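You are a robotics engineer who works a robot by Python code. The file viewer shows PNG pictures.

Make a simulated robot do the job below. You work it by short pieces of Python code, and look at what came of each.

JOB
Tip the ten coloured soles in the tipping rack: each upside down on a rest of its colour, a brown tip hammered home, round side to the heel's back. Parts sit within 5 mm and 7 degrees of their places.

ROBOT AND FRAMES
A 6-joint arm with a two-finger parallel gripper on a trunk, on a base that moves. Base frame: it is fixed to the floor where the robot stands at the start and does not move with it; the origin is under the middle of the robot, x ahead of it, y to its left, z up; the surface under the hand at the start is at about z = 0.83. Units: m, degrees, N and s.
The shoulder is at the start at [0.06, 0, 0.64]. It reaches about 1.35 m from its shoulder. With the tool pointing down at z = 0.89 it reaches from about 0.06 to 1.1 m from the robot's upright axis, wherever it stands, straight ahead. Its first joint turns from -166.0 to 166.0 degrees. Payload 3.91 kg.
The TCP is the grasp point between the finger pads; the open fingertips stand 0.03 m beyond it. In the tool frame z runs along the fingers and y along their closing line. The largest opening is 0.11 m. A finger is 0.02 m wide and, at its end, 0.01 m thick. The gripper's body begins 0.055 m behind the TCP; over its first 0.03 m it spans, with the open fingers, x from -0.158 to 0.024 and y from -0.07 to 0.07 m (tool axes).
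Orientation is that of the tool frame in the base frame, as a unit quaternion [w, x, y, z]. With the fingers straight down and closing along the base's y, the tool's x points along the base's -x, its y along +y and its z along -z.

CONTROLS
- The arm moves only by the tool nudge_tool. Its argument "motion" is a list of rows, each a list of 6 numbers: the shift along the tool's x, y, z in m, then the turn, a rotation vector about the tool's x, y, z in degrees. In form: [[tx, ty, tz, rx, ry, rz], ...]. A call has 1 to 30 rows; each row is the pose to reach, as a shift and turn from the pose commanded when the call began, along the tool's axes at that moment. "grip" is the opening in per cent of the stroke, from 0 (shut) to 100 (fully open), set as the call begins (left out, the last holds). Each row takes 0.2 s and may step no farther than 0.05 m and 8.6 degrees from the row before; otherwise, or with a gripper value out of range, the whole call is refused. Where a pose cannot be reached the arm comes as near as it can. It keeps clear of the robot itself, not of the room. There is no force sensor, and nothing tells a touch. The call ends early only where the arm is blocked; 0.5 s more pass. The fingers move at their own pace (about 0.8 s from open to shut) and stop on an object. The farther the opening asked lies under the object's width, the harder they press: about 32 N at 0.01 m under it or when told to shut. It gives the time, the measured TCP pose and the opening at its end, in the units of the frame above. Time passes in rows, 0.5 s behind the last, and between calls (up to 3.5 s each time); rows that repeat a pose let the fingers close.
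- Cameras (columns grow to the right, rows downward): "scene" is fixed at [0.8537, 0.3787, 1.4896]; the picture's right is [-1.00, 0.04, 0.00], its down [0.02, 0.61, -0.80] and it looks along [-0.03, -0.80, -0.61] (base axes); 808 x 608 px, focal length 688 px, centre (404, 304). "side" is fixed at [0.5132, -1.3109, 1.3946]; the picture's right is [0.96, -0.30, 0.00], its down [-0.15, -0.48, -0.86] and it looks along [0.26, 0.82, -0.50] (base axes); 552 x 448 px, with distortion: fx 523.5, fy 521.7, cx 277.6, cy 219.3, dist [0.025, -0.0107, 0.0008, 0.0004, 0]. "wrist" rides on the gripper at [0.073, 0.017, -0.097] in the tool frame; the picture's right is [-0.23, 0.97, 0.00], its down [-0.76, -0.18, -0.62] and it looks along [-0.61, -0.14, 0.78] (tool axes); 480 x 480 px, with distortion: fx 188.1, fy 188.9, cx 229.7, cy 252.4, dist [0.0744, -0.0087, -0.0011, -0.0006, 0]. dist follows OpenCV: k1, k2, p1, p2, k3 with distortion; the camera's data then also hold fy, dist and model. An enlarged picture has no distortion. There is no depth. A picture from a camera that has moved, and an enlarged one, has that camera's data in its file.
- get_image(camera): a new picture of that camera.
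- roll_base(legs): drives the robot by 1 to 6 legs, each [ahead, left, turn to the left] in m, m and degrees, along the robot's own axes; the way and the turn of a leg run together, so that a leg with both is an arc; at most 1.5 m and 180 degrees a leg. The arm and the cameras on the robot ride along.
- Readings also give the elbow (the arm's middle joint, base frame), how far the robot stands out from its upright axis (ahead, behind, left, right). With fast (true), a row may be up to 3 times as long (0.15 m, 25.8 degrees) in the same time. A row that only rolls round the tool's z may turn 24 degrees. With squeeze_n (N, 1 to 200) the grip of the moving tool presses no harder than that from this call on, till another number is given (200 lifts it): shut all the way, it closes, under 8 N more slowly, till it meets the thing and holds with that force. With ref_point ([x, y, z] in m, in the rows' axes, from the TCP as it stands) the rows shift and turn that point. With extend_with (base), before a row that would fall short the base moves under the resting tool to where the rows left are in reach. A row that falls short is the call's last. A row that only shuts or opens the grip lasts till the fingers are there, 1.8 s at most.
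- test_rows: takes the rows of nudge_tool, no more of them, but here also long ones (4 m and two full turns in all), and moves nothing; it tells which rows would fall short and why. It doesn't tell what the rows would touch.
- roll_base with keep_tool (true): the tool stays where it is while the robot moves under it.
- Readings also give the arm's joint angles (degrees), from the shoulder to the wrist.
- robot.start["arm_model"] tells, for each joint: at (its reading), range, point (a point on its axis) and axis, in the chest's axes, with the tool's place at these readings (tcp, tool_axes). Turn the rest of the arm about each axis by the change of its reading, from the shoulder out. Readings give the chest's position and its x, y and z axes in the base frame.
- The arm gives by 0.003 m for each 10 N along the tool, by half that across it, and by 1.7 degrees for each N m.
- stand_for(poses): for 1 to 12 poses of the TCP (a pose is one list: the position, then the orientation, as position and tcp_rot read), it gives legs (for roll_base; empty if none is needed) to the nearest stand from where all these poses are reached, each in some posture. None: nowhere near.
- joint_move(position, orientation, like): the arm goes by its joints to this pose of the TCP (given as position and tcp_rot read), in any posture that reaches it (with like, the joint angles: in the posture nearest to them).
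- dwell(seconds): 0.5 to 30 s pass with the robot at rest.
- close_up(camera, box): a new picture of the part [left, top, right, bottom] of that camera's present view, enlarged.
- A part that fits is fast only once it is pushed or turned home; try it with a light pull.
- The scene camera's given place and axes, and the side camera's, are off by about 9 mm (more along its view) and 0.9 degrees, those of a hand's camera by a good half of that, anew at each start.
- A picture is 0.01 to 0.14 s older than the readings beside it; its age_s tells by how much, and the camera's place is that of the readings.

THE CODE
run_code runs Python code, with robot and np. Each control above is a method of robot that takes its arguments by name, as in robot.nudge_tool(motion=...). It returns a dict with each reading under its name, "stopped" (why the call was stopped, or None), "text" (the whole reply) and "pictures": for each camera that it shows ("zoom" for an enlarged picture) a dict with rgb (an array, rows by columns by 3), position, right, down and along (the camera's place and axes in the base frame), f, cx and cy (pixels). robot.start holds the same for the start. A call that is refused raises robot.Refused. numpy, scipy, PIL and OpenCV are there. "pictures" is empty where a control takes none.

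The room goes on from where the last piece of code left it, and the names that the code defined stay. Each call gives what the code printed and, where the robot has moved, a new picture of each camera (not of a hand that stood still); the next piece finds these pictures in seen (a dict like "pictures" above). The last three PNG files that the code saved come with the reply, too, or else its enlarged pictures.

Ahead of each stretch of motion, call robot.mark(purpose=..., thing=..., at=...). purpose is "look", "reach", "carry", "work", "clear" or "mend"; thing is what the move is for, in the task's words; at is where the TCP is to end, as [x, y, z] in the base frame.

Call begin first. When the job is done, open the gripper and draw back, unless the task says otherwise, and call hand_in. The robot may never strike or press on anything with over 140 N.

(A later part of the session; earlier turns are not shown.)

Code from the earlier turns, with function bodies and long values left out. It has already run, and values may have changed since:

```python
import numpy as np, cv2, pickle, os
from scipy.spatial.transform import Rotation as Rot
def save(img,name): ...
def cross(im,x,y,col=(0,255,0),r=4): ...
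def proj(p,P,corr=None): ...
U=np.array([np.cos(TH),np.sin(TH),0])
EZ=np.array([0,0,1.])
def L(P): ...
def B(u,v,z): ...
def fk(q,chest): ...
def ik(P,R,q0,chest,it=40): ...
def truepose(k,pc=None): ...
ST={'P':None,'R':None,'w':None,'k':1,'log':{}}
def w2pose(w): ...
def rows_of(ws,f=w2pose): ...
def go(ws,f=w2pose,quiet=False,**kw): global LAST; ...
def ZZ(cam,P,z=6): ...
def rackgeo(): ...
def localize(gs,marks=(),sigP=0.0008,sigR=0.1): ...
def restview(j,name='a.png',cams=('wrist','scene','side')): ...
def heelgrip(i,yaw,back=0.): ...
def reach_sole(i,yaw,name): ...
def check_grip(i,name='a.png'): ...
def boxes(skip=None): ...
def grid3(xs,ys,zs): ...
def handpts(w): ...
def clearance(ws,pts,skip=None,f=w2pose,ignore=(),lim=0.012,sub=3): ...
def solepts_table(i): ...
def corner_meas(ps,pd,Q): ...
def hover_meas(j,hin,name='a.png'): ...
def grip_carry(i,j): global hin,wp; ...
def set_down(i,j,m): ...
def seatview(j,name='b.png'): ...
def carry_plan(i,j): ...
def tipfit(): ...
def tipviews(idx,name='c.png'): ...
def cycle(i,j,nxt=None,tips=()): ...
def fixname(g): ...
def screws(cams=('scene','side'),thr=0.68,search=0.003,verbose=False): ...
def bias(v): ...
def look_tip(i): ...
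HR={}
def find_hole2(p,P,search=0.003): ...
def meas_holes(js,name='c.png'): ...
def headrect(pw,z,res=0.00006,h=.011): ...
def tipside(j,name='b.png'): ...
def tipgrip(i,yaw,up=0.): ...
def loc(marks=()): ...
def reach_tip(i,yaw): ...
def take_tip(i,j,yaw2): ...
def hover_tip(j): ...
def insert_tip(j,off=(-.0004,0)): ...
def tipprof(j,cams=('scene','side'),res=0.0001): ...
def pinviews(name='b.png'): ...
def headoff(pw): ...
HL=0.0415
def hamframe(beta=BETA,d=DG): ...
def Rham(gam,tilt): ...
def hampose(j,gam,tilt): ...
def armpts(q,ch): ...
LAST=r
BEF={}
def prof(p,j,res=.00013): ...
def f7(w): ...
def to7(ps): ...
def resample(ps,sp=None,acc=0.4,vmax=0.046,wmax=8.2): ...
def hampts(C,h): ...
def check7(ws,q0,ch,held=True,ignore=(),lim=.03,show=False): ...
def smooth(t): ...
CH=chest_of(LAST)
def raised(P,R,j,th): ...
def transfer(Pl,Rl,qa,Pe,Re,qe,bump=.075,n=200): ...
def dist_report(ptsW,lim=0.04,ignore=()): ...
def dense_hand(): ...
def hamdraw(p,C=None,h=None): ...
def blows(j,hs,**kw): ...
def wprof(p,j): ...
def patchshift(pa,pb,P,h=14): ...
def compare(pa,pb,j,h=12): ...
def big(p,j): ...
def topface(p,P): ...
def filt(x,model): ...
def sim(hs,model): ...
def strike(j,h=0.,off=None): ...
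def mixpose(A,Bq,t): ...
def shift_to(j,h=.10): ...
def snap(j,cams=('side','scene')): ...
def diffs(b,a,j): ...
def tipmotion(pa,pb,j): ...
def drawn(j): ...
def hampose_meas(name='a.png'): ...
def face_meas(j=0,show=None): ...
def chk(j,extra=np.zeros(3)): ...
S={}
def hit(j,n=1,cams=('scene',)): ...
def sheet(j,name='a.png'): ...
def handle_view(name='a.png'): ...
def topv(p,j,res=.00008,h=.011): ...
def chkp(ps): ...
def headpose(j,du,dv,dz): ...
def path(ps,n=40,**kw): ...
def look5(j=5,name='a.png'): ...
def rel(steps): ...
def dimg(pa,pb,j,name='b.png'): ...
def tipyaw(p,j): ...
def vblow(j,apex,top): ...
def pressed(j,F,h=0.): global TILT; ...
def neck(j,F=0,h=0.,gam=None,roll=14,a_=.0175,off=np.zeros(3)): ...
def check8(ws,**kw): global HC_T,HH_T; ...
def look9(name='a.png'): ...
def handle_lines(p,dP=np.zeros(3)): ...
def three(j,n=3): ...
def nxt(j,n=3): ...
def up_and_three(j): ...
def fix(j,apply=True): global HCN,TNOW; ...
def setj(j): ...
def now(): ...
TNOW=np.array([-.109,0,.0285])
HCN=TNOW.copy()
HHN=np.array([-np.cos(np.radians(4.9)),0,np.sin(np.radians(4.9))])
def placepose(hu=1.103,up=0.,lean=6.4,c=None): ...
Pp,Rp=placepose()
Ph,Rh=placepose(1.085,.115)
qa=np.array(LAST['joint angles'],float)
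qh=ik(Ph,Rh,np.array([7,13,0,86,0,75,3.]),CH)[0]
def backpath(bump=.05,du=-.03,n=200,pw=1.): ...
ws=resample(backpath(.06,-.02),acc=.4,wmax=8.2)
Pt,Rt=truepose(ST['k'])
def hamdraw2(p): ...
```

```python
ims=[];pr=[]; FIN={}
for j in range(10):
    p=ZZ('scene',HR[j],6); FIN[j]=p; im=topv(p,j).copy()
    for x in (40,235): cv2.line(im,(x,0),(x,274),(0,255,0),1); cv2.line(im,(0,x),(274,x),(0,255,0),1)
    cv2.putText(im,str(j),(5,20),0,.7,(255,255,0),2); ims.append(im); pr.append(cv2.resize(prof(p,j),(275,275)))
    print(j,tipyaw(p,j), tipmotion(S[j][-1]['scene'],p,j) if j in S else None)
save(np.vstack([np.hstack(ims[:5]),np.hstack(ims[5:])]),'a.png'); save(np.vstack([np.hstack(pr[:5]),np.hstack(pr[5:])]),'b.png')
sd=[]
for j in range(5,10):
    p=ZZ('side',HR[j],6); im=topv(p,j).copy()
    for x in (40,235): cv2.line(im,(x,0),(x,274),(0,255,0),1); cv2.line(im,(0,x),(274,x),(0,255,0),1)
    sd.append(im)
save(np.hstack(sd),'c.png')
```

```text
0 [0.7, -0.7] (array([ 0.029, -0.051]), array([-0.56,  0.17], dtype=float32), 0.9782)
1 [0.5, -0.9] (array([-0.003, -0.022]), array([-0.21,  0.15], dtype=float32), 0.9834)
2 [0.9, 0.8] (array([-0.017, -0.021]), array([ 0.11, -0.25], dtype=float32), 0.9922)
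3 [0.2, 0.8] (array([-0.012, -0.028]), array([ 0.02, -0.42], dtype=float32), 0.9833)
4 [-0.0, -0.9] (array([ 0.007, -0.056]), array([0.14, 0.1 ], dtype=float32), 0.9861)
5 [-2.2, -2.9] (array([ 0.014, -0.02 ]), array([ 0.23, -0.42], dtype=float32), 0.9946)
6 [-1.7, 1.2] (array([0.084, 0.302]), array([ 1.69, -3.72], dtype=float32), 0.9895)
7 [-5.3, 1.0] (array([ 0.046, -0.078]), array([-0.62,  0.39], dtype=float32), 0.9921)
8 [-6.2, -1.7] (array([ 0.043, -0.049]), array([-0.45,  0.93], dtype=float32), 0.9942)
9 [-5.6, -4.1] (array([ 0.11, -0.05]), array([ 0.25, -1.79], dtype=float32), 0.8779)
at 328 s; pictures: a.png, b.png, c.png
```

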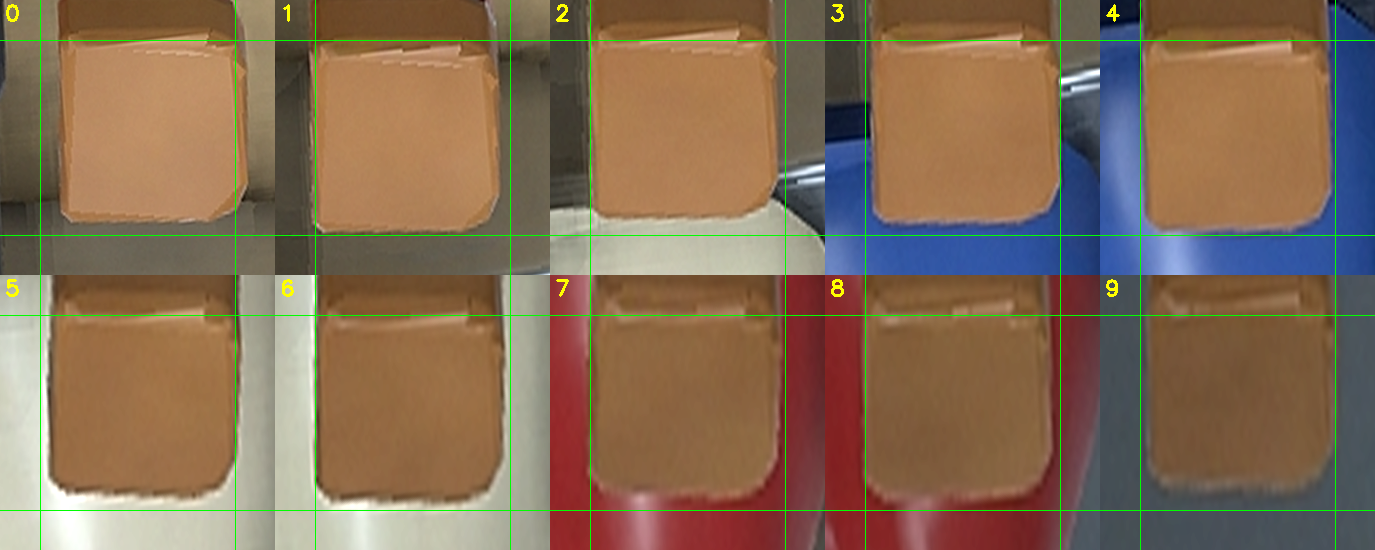

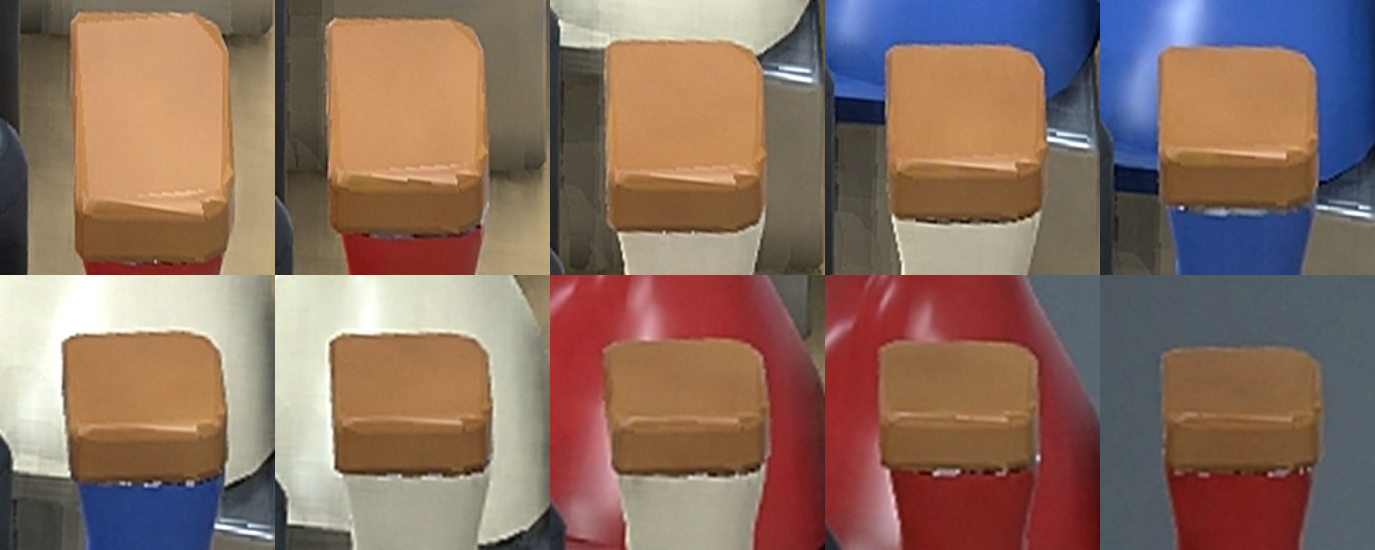

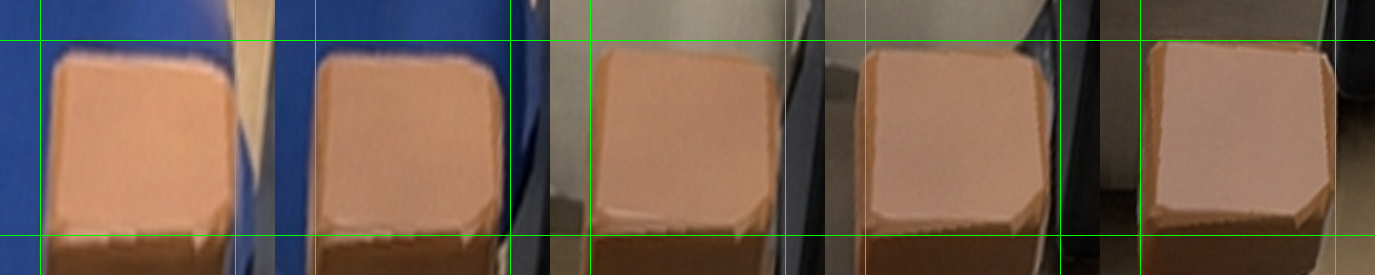

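```python
cH=np.array([-.109,0,.027])
pp=lambda hu,up: placepose(hu,up,5.,cH)
Pp,Rp=pp(1.107,0.); print(L(Pp))
seq=[(ST['P'],ST['R']),pp(1.103,.07),pp(1.107,.025),pp(1.107,0)]; out=[]
for a,b in zip(seq[:-1],seq[1:]): out+=[mixpose(a,b,t) for t in np.linspace(0,1,40)[(1 if out else 0):]]
sp=np.array([np.clip(.15+(P[2]-Pp[2])/.04,.15,1) for P,R in out])
ws=resample(out,sp=sp,acc=.35); check8(ws,lim=.03)
robot.mark(purpose='carry',thing='hammer',at=list(Pp))
go(ws,f=f7)
Pt,Rt=truepose(ST['k'])
save(hamdraw2(ZZ('scene',Pt+Rt@[-.03,0,-.02],4)),'a.png'); save(hamdraw2(ZZ('side',Pt+Rt@[-.03,0,0],2.2)),'b.png')
```

```text
[ 0.9961 -0.7522  0.8514]
rows 6 joint margin 41 {'copper': (9, 'wall', 4), 'finger': (1, 'table', 6), 'head': (-1, 'table', 6), 'handle': (2, 'table', 6)}
k 193 t 329.6 rows 6 read-cmd mm [-0.2  1.9 -0.4] deg [0.06 0.18 0.26] grip 0.0237 q [6.8, 16.8, 0.0, 92.1, -0.3, 66.0, 3.2] stopped None
at 330 s; pictures: scene, wrist, side, a.png, b.png
```

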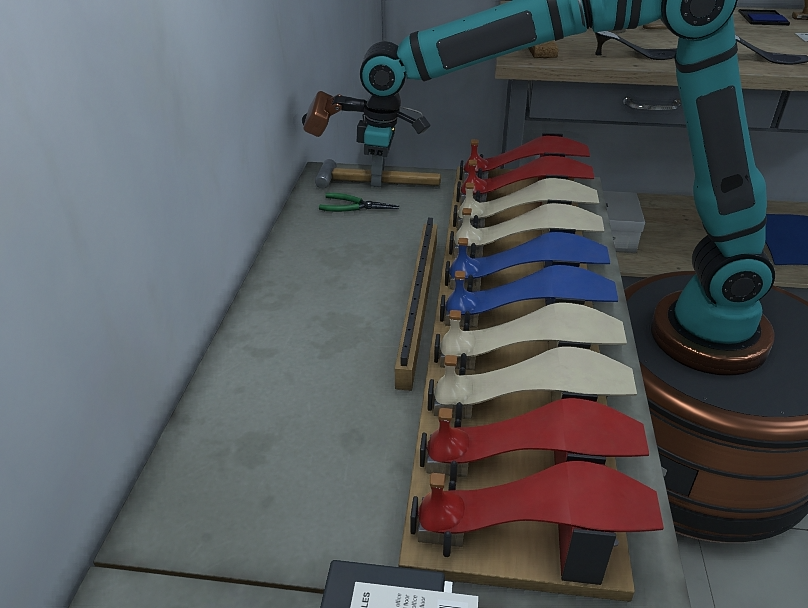

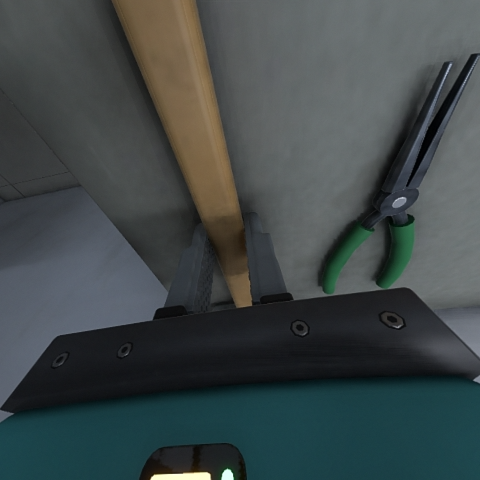

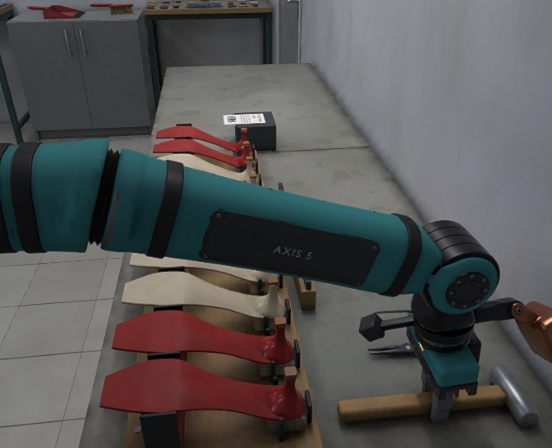

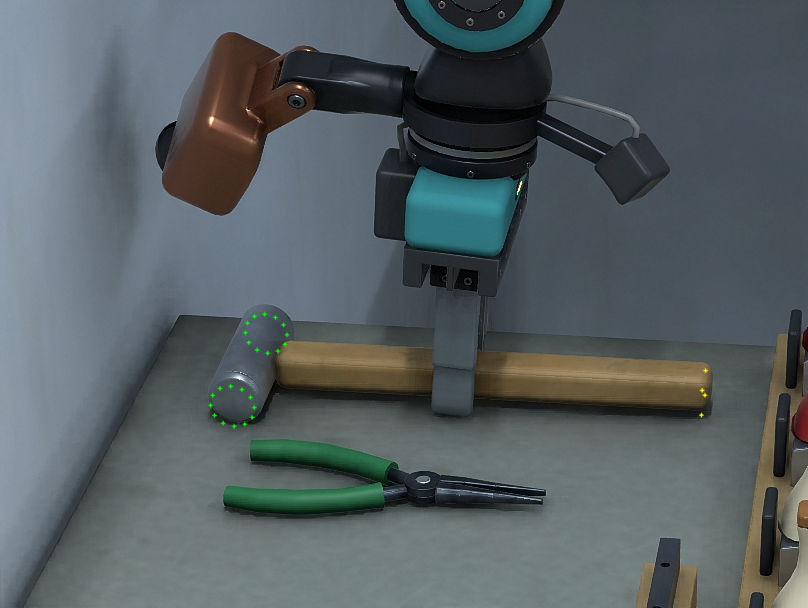

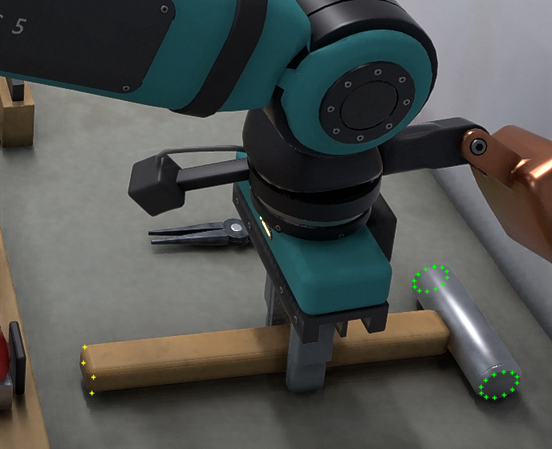

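```python
P0,R0=ST['P'].copy(),ST['R'].copy()
Pend=P0+B(-.035,0,.20)
robot.mark(purpose='clear',thing='hammer',at=list(Pend))
wsu=path([(P0+B(-.003,0,.04),R0),(Pend,R0)],acc=.4)
ws=to7([(P0,R0),(P0+EZ*.0005,R0)]+[f7(w) for w in wsu])
check7(ws,LAST['joint angles'],CH,held=False)
go(ws,f=f7,grip=80)
```

```text
rows 9 joint margin 30 {'finger': (1, 'table', 1), 'copper': (9, 'wall', 1)}
k 194 t 332.4 rows 9 read-cmd mm [ 0.2  0.6 -0.3] deg [-0.06  0.28  0.14] grip 0.0885 q [6.6, 12.0, 0.0, 77.8, -0.3, 85.3, 3.4] stopped None
at 332 s; pictures: scene, wrist, side
```

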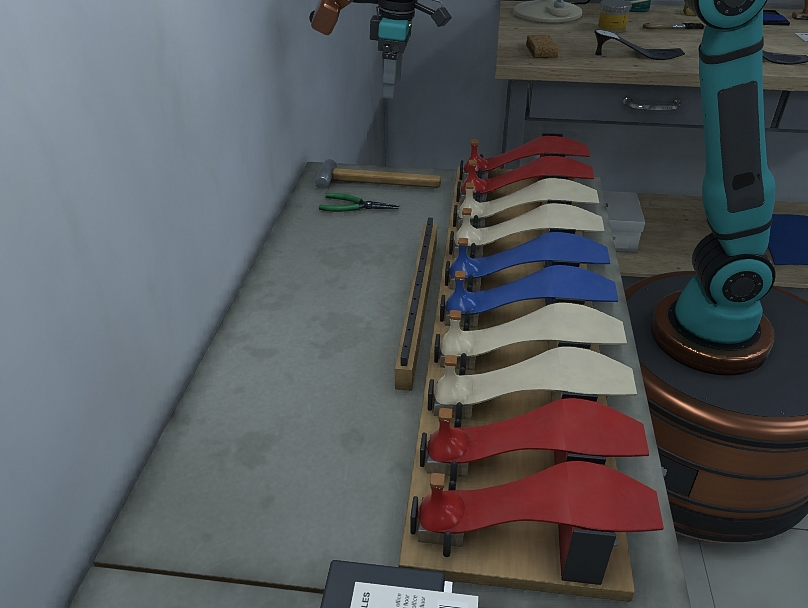

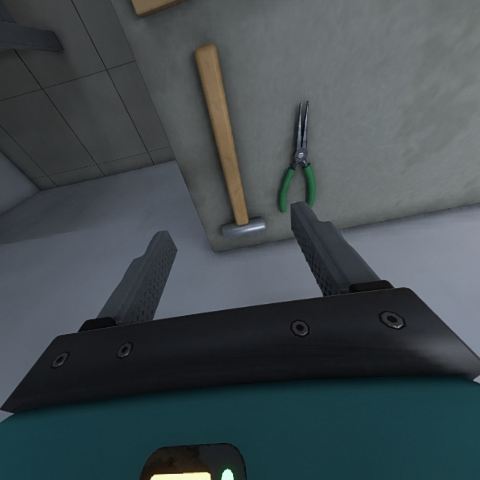

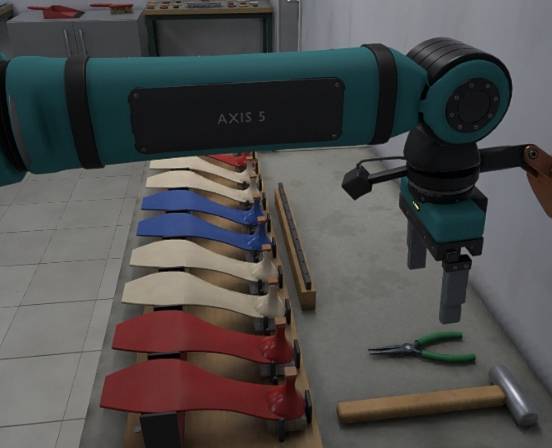

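```python
s0=robot.start['pictures']['scene']['rgb']; s1=robot.get_image(camera='scene')['pictures']['scene']['rgb']
save(np.clip(np.hstack([s0,s1])*1.3,0,255).astype(np.uint8),'a.png')
ims=[]
for v in(0.03,-.2,-.43,-.68):
    p=ZZ('scene',B(.71,v,.88),2.6 if v>-.1 else 3.2 if v>-.3 else 4); ims.append(cv2.resize(np.clip(p['rgb']*1.4,0,255).astype(np.uint8),(760,572),interpolation=cv2.INTER_AREA))
save(np.vstack([np.hstack(ims[:2]),np.hstack(ims[2:])]),'b.png')
p=ZZ('side',B(.71,-.58,.88),1.8); save(cv2.resize(np.clip(p['rgb']*1.3,0,255).astype(np.uint8),(1104,896),interpolation=cv2.INTER_CUBIC),'c.png')
for j in range(10):
    p=ZZ('scene',HR[j],6); print(j,'heel shift since before hammering, mm',patchshift(BEF[j]['scene'],p,HR[j]+B(-.0075,0,-.021),14),patchshift(BEF[j]['scene'],p,HR[j]+B(.016,.012,-.04),14))
```

```text
0 heel shift since before hammering, mm (array([0.096, 0.009]), 0.979) (array([0.027, 0.27 ]), 0.974)
1 heel shift since before hammering, mm (array([-0.013,  0.01 ]), 0.97) (array([-0.014, -0.016]), 0.986)
2 heel shift since before hammering, mm (array([-0.021,  0.002]), 0.99) (array([-0.011, -0.026]), 0.994)
3 heel shift since before hammering, mm (array([-0.006,  0.011]), 0.998) (array([-0.002,  0.011]), 0.998)
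4 heel shift since before hammering, mm (array([ 0.017, -0.006]), 0.995) (array([0.002, 0.017]), 0.999)
5 heel shift since before hammering, mm (array([-0.009,  0.045]), 0.968) (array([ 0.004, -0.09 ]), 0.998)
6 heel shift since before hammering, mm (array([ 0.063, -0.086]), 0.992) (array([-0.003,  0.107]), 0.999)
7 heel shift since before hammering, mm (array([-0.016,  0.024]), 0.997) (array([-0.012, -0.034]), 0.993)
8 heel shift since before hammering, mm (array([-0.004,  0.05 ]), 0.985) (array([-0.004,  0.007]), 0.999)
9 heel shift since before hammering, mm (array([-0.103,  0.155]), 0.987) (array([-0.028,  0.06 ]), 0.996)
at 332 s; pictures: a.png, b.png, c.png
```

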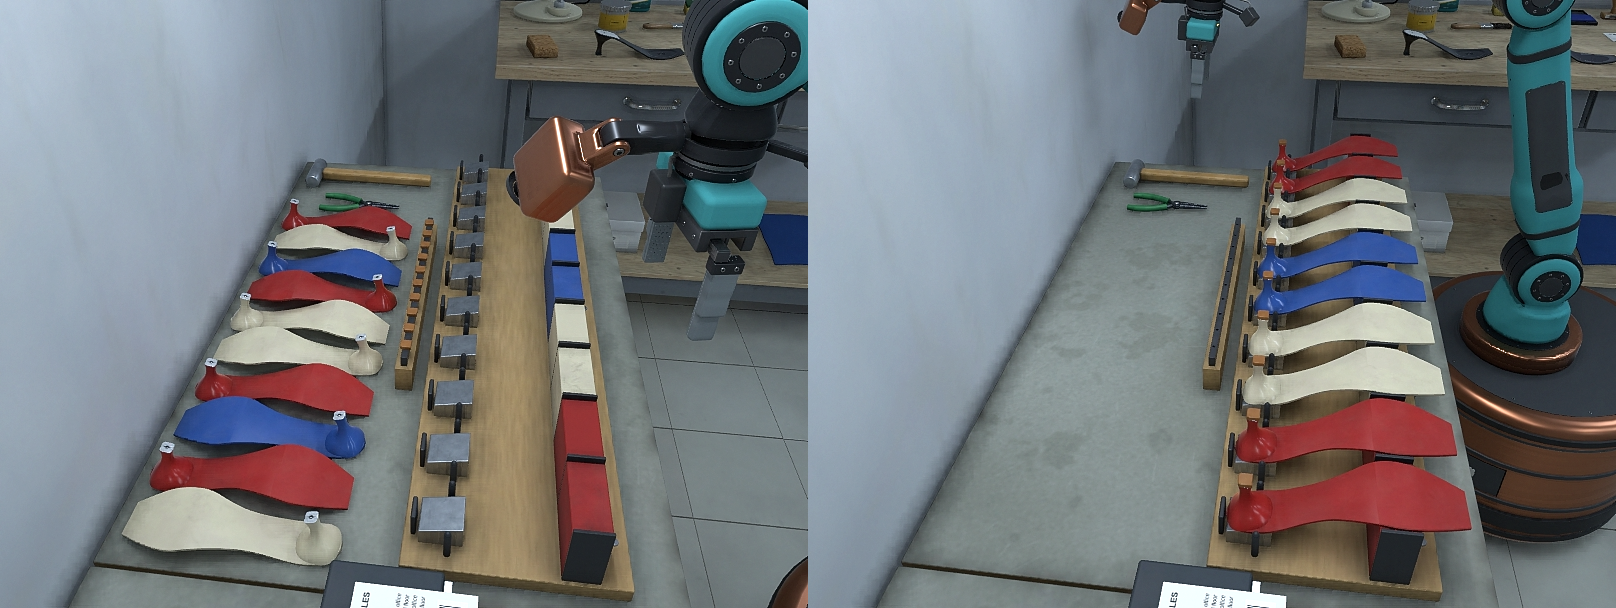

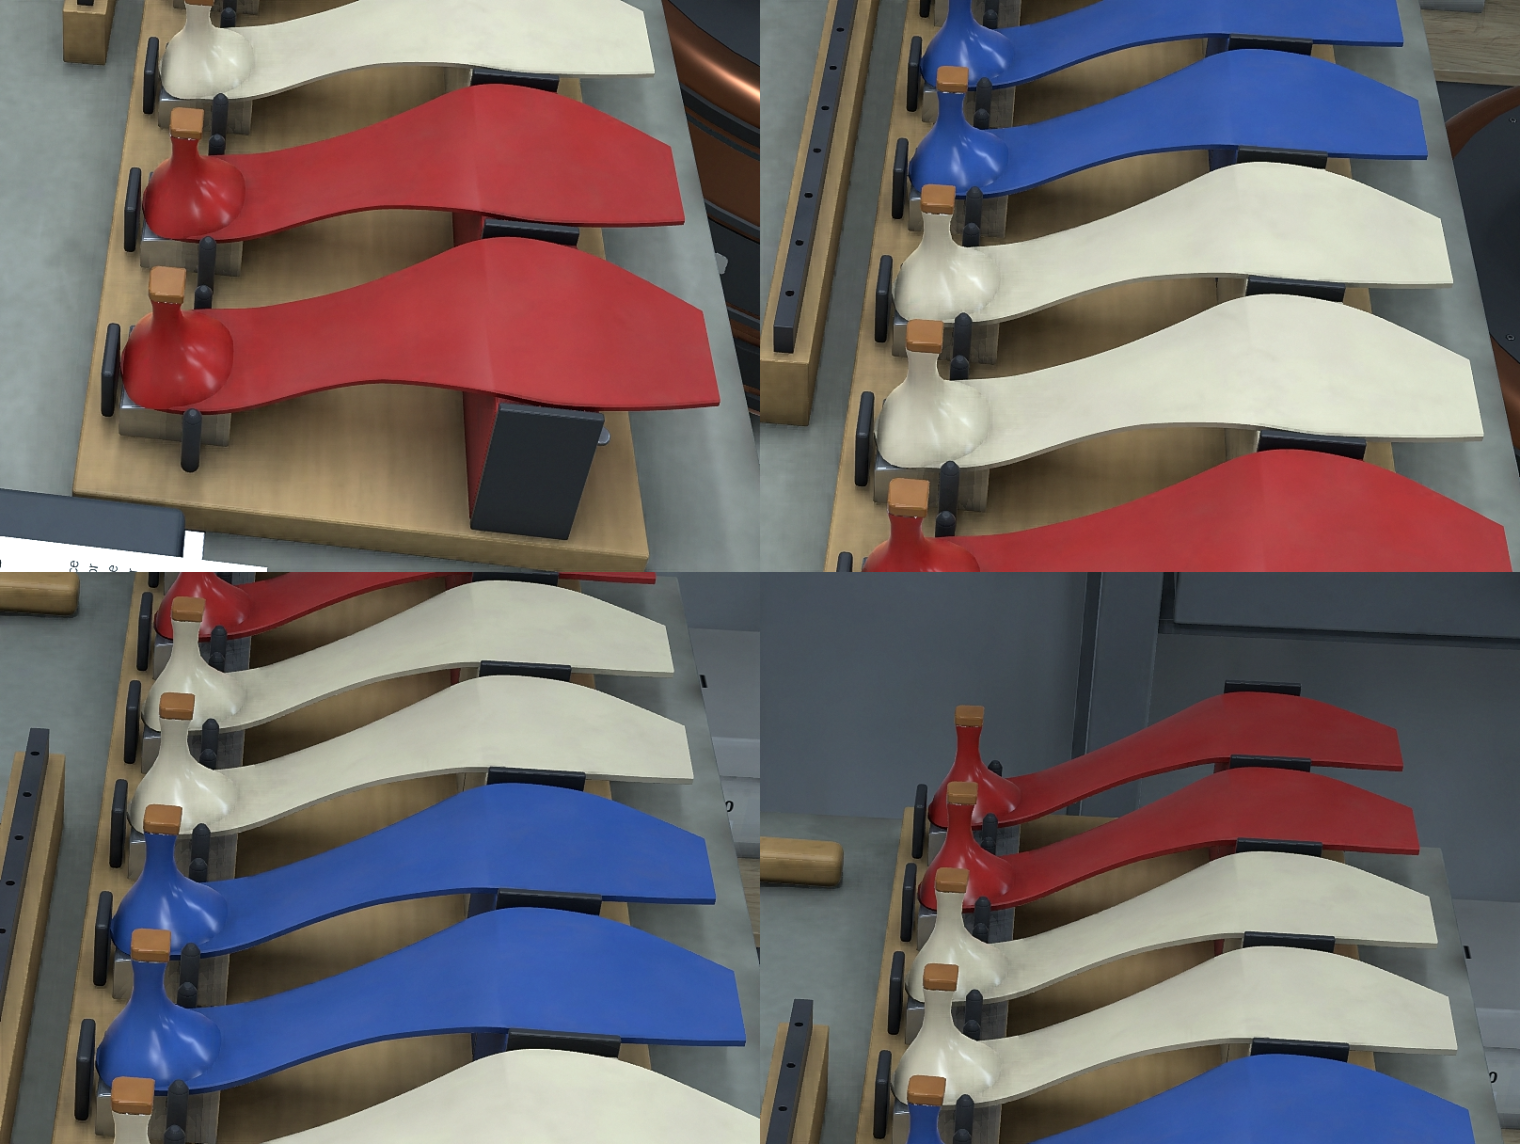

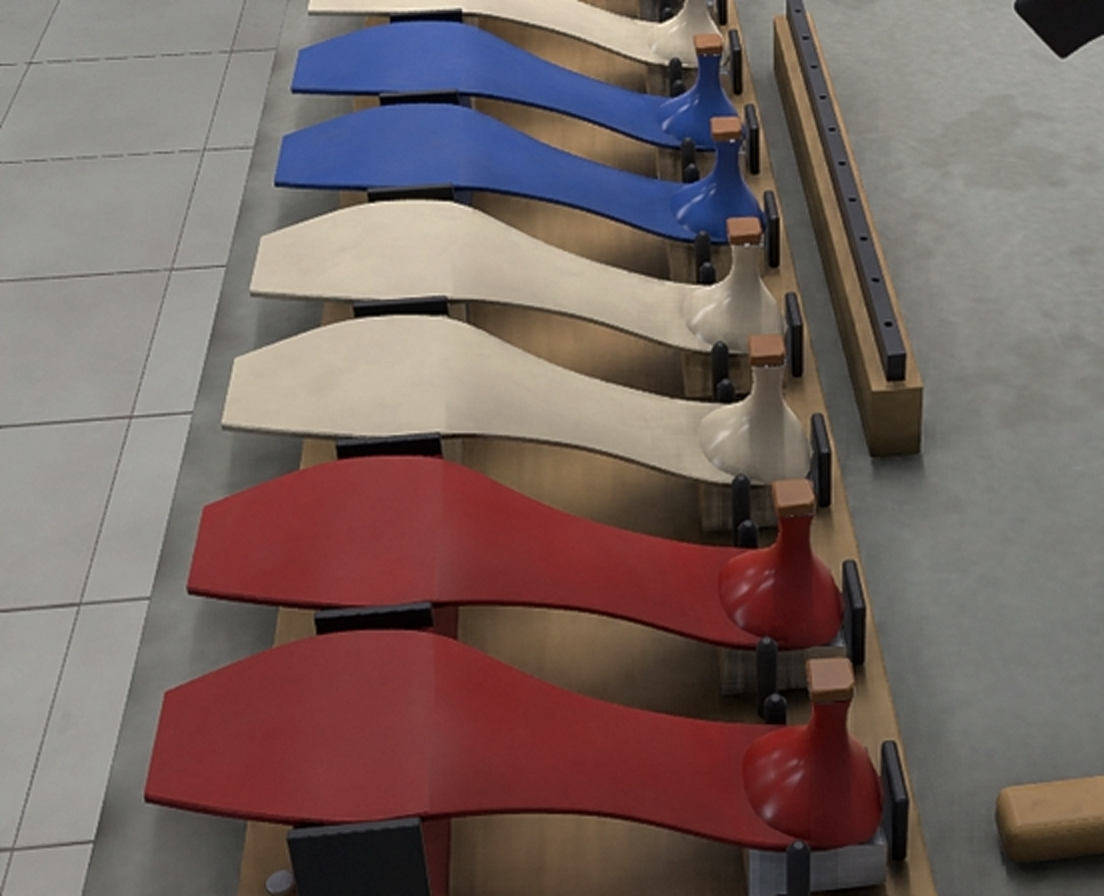

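Request:
hand_in()

```text
Handed in.
```

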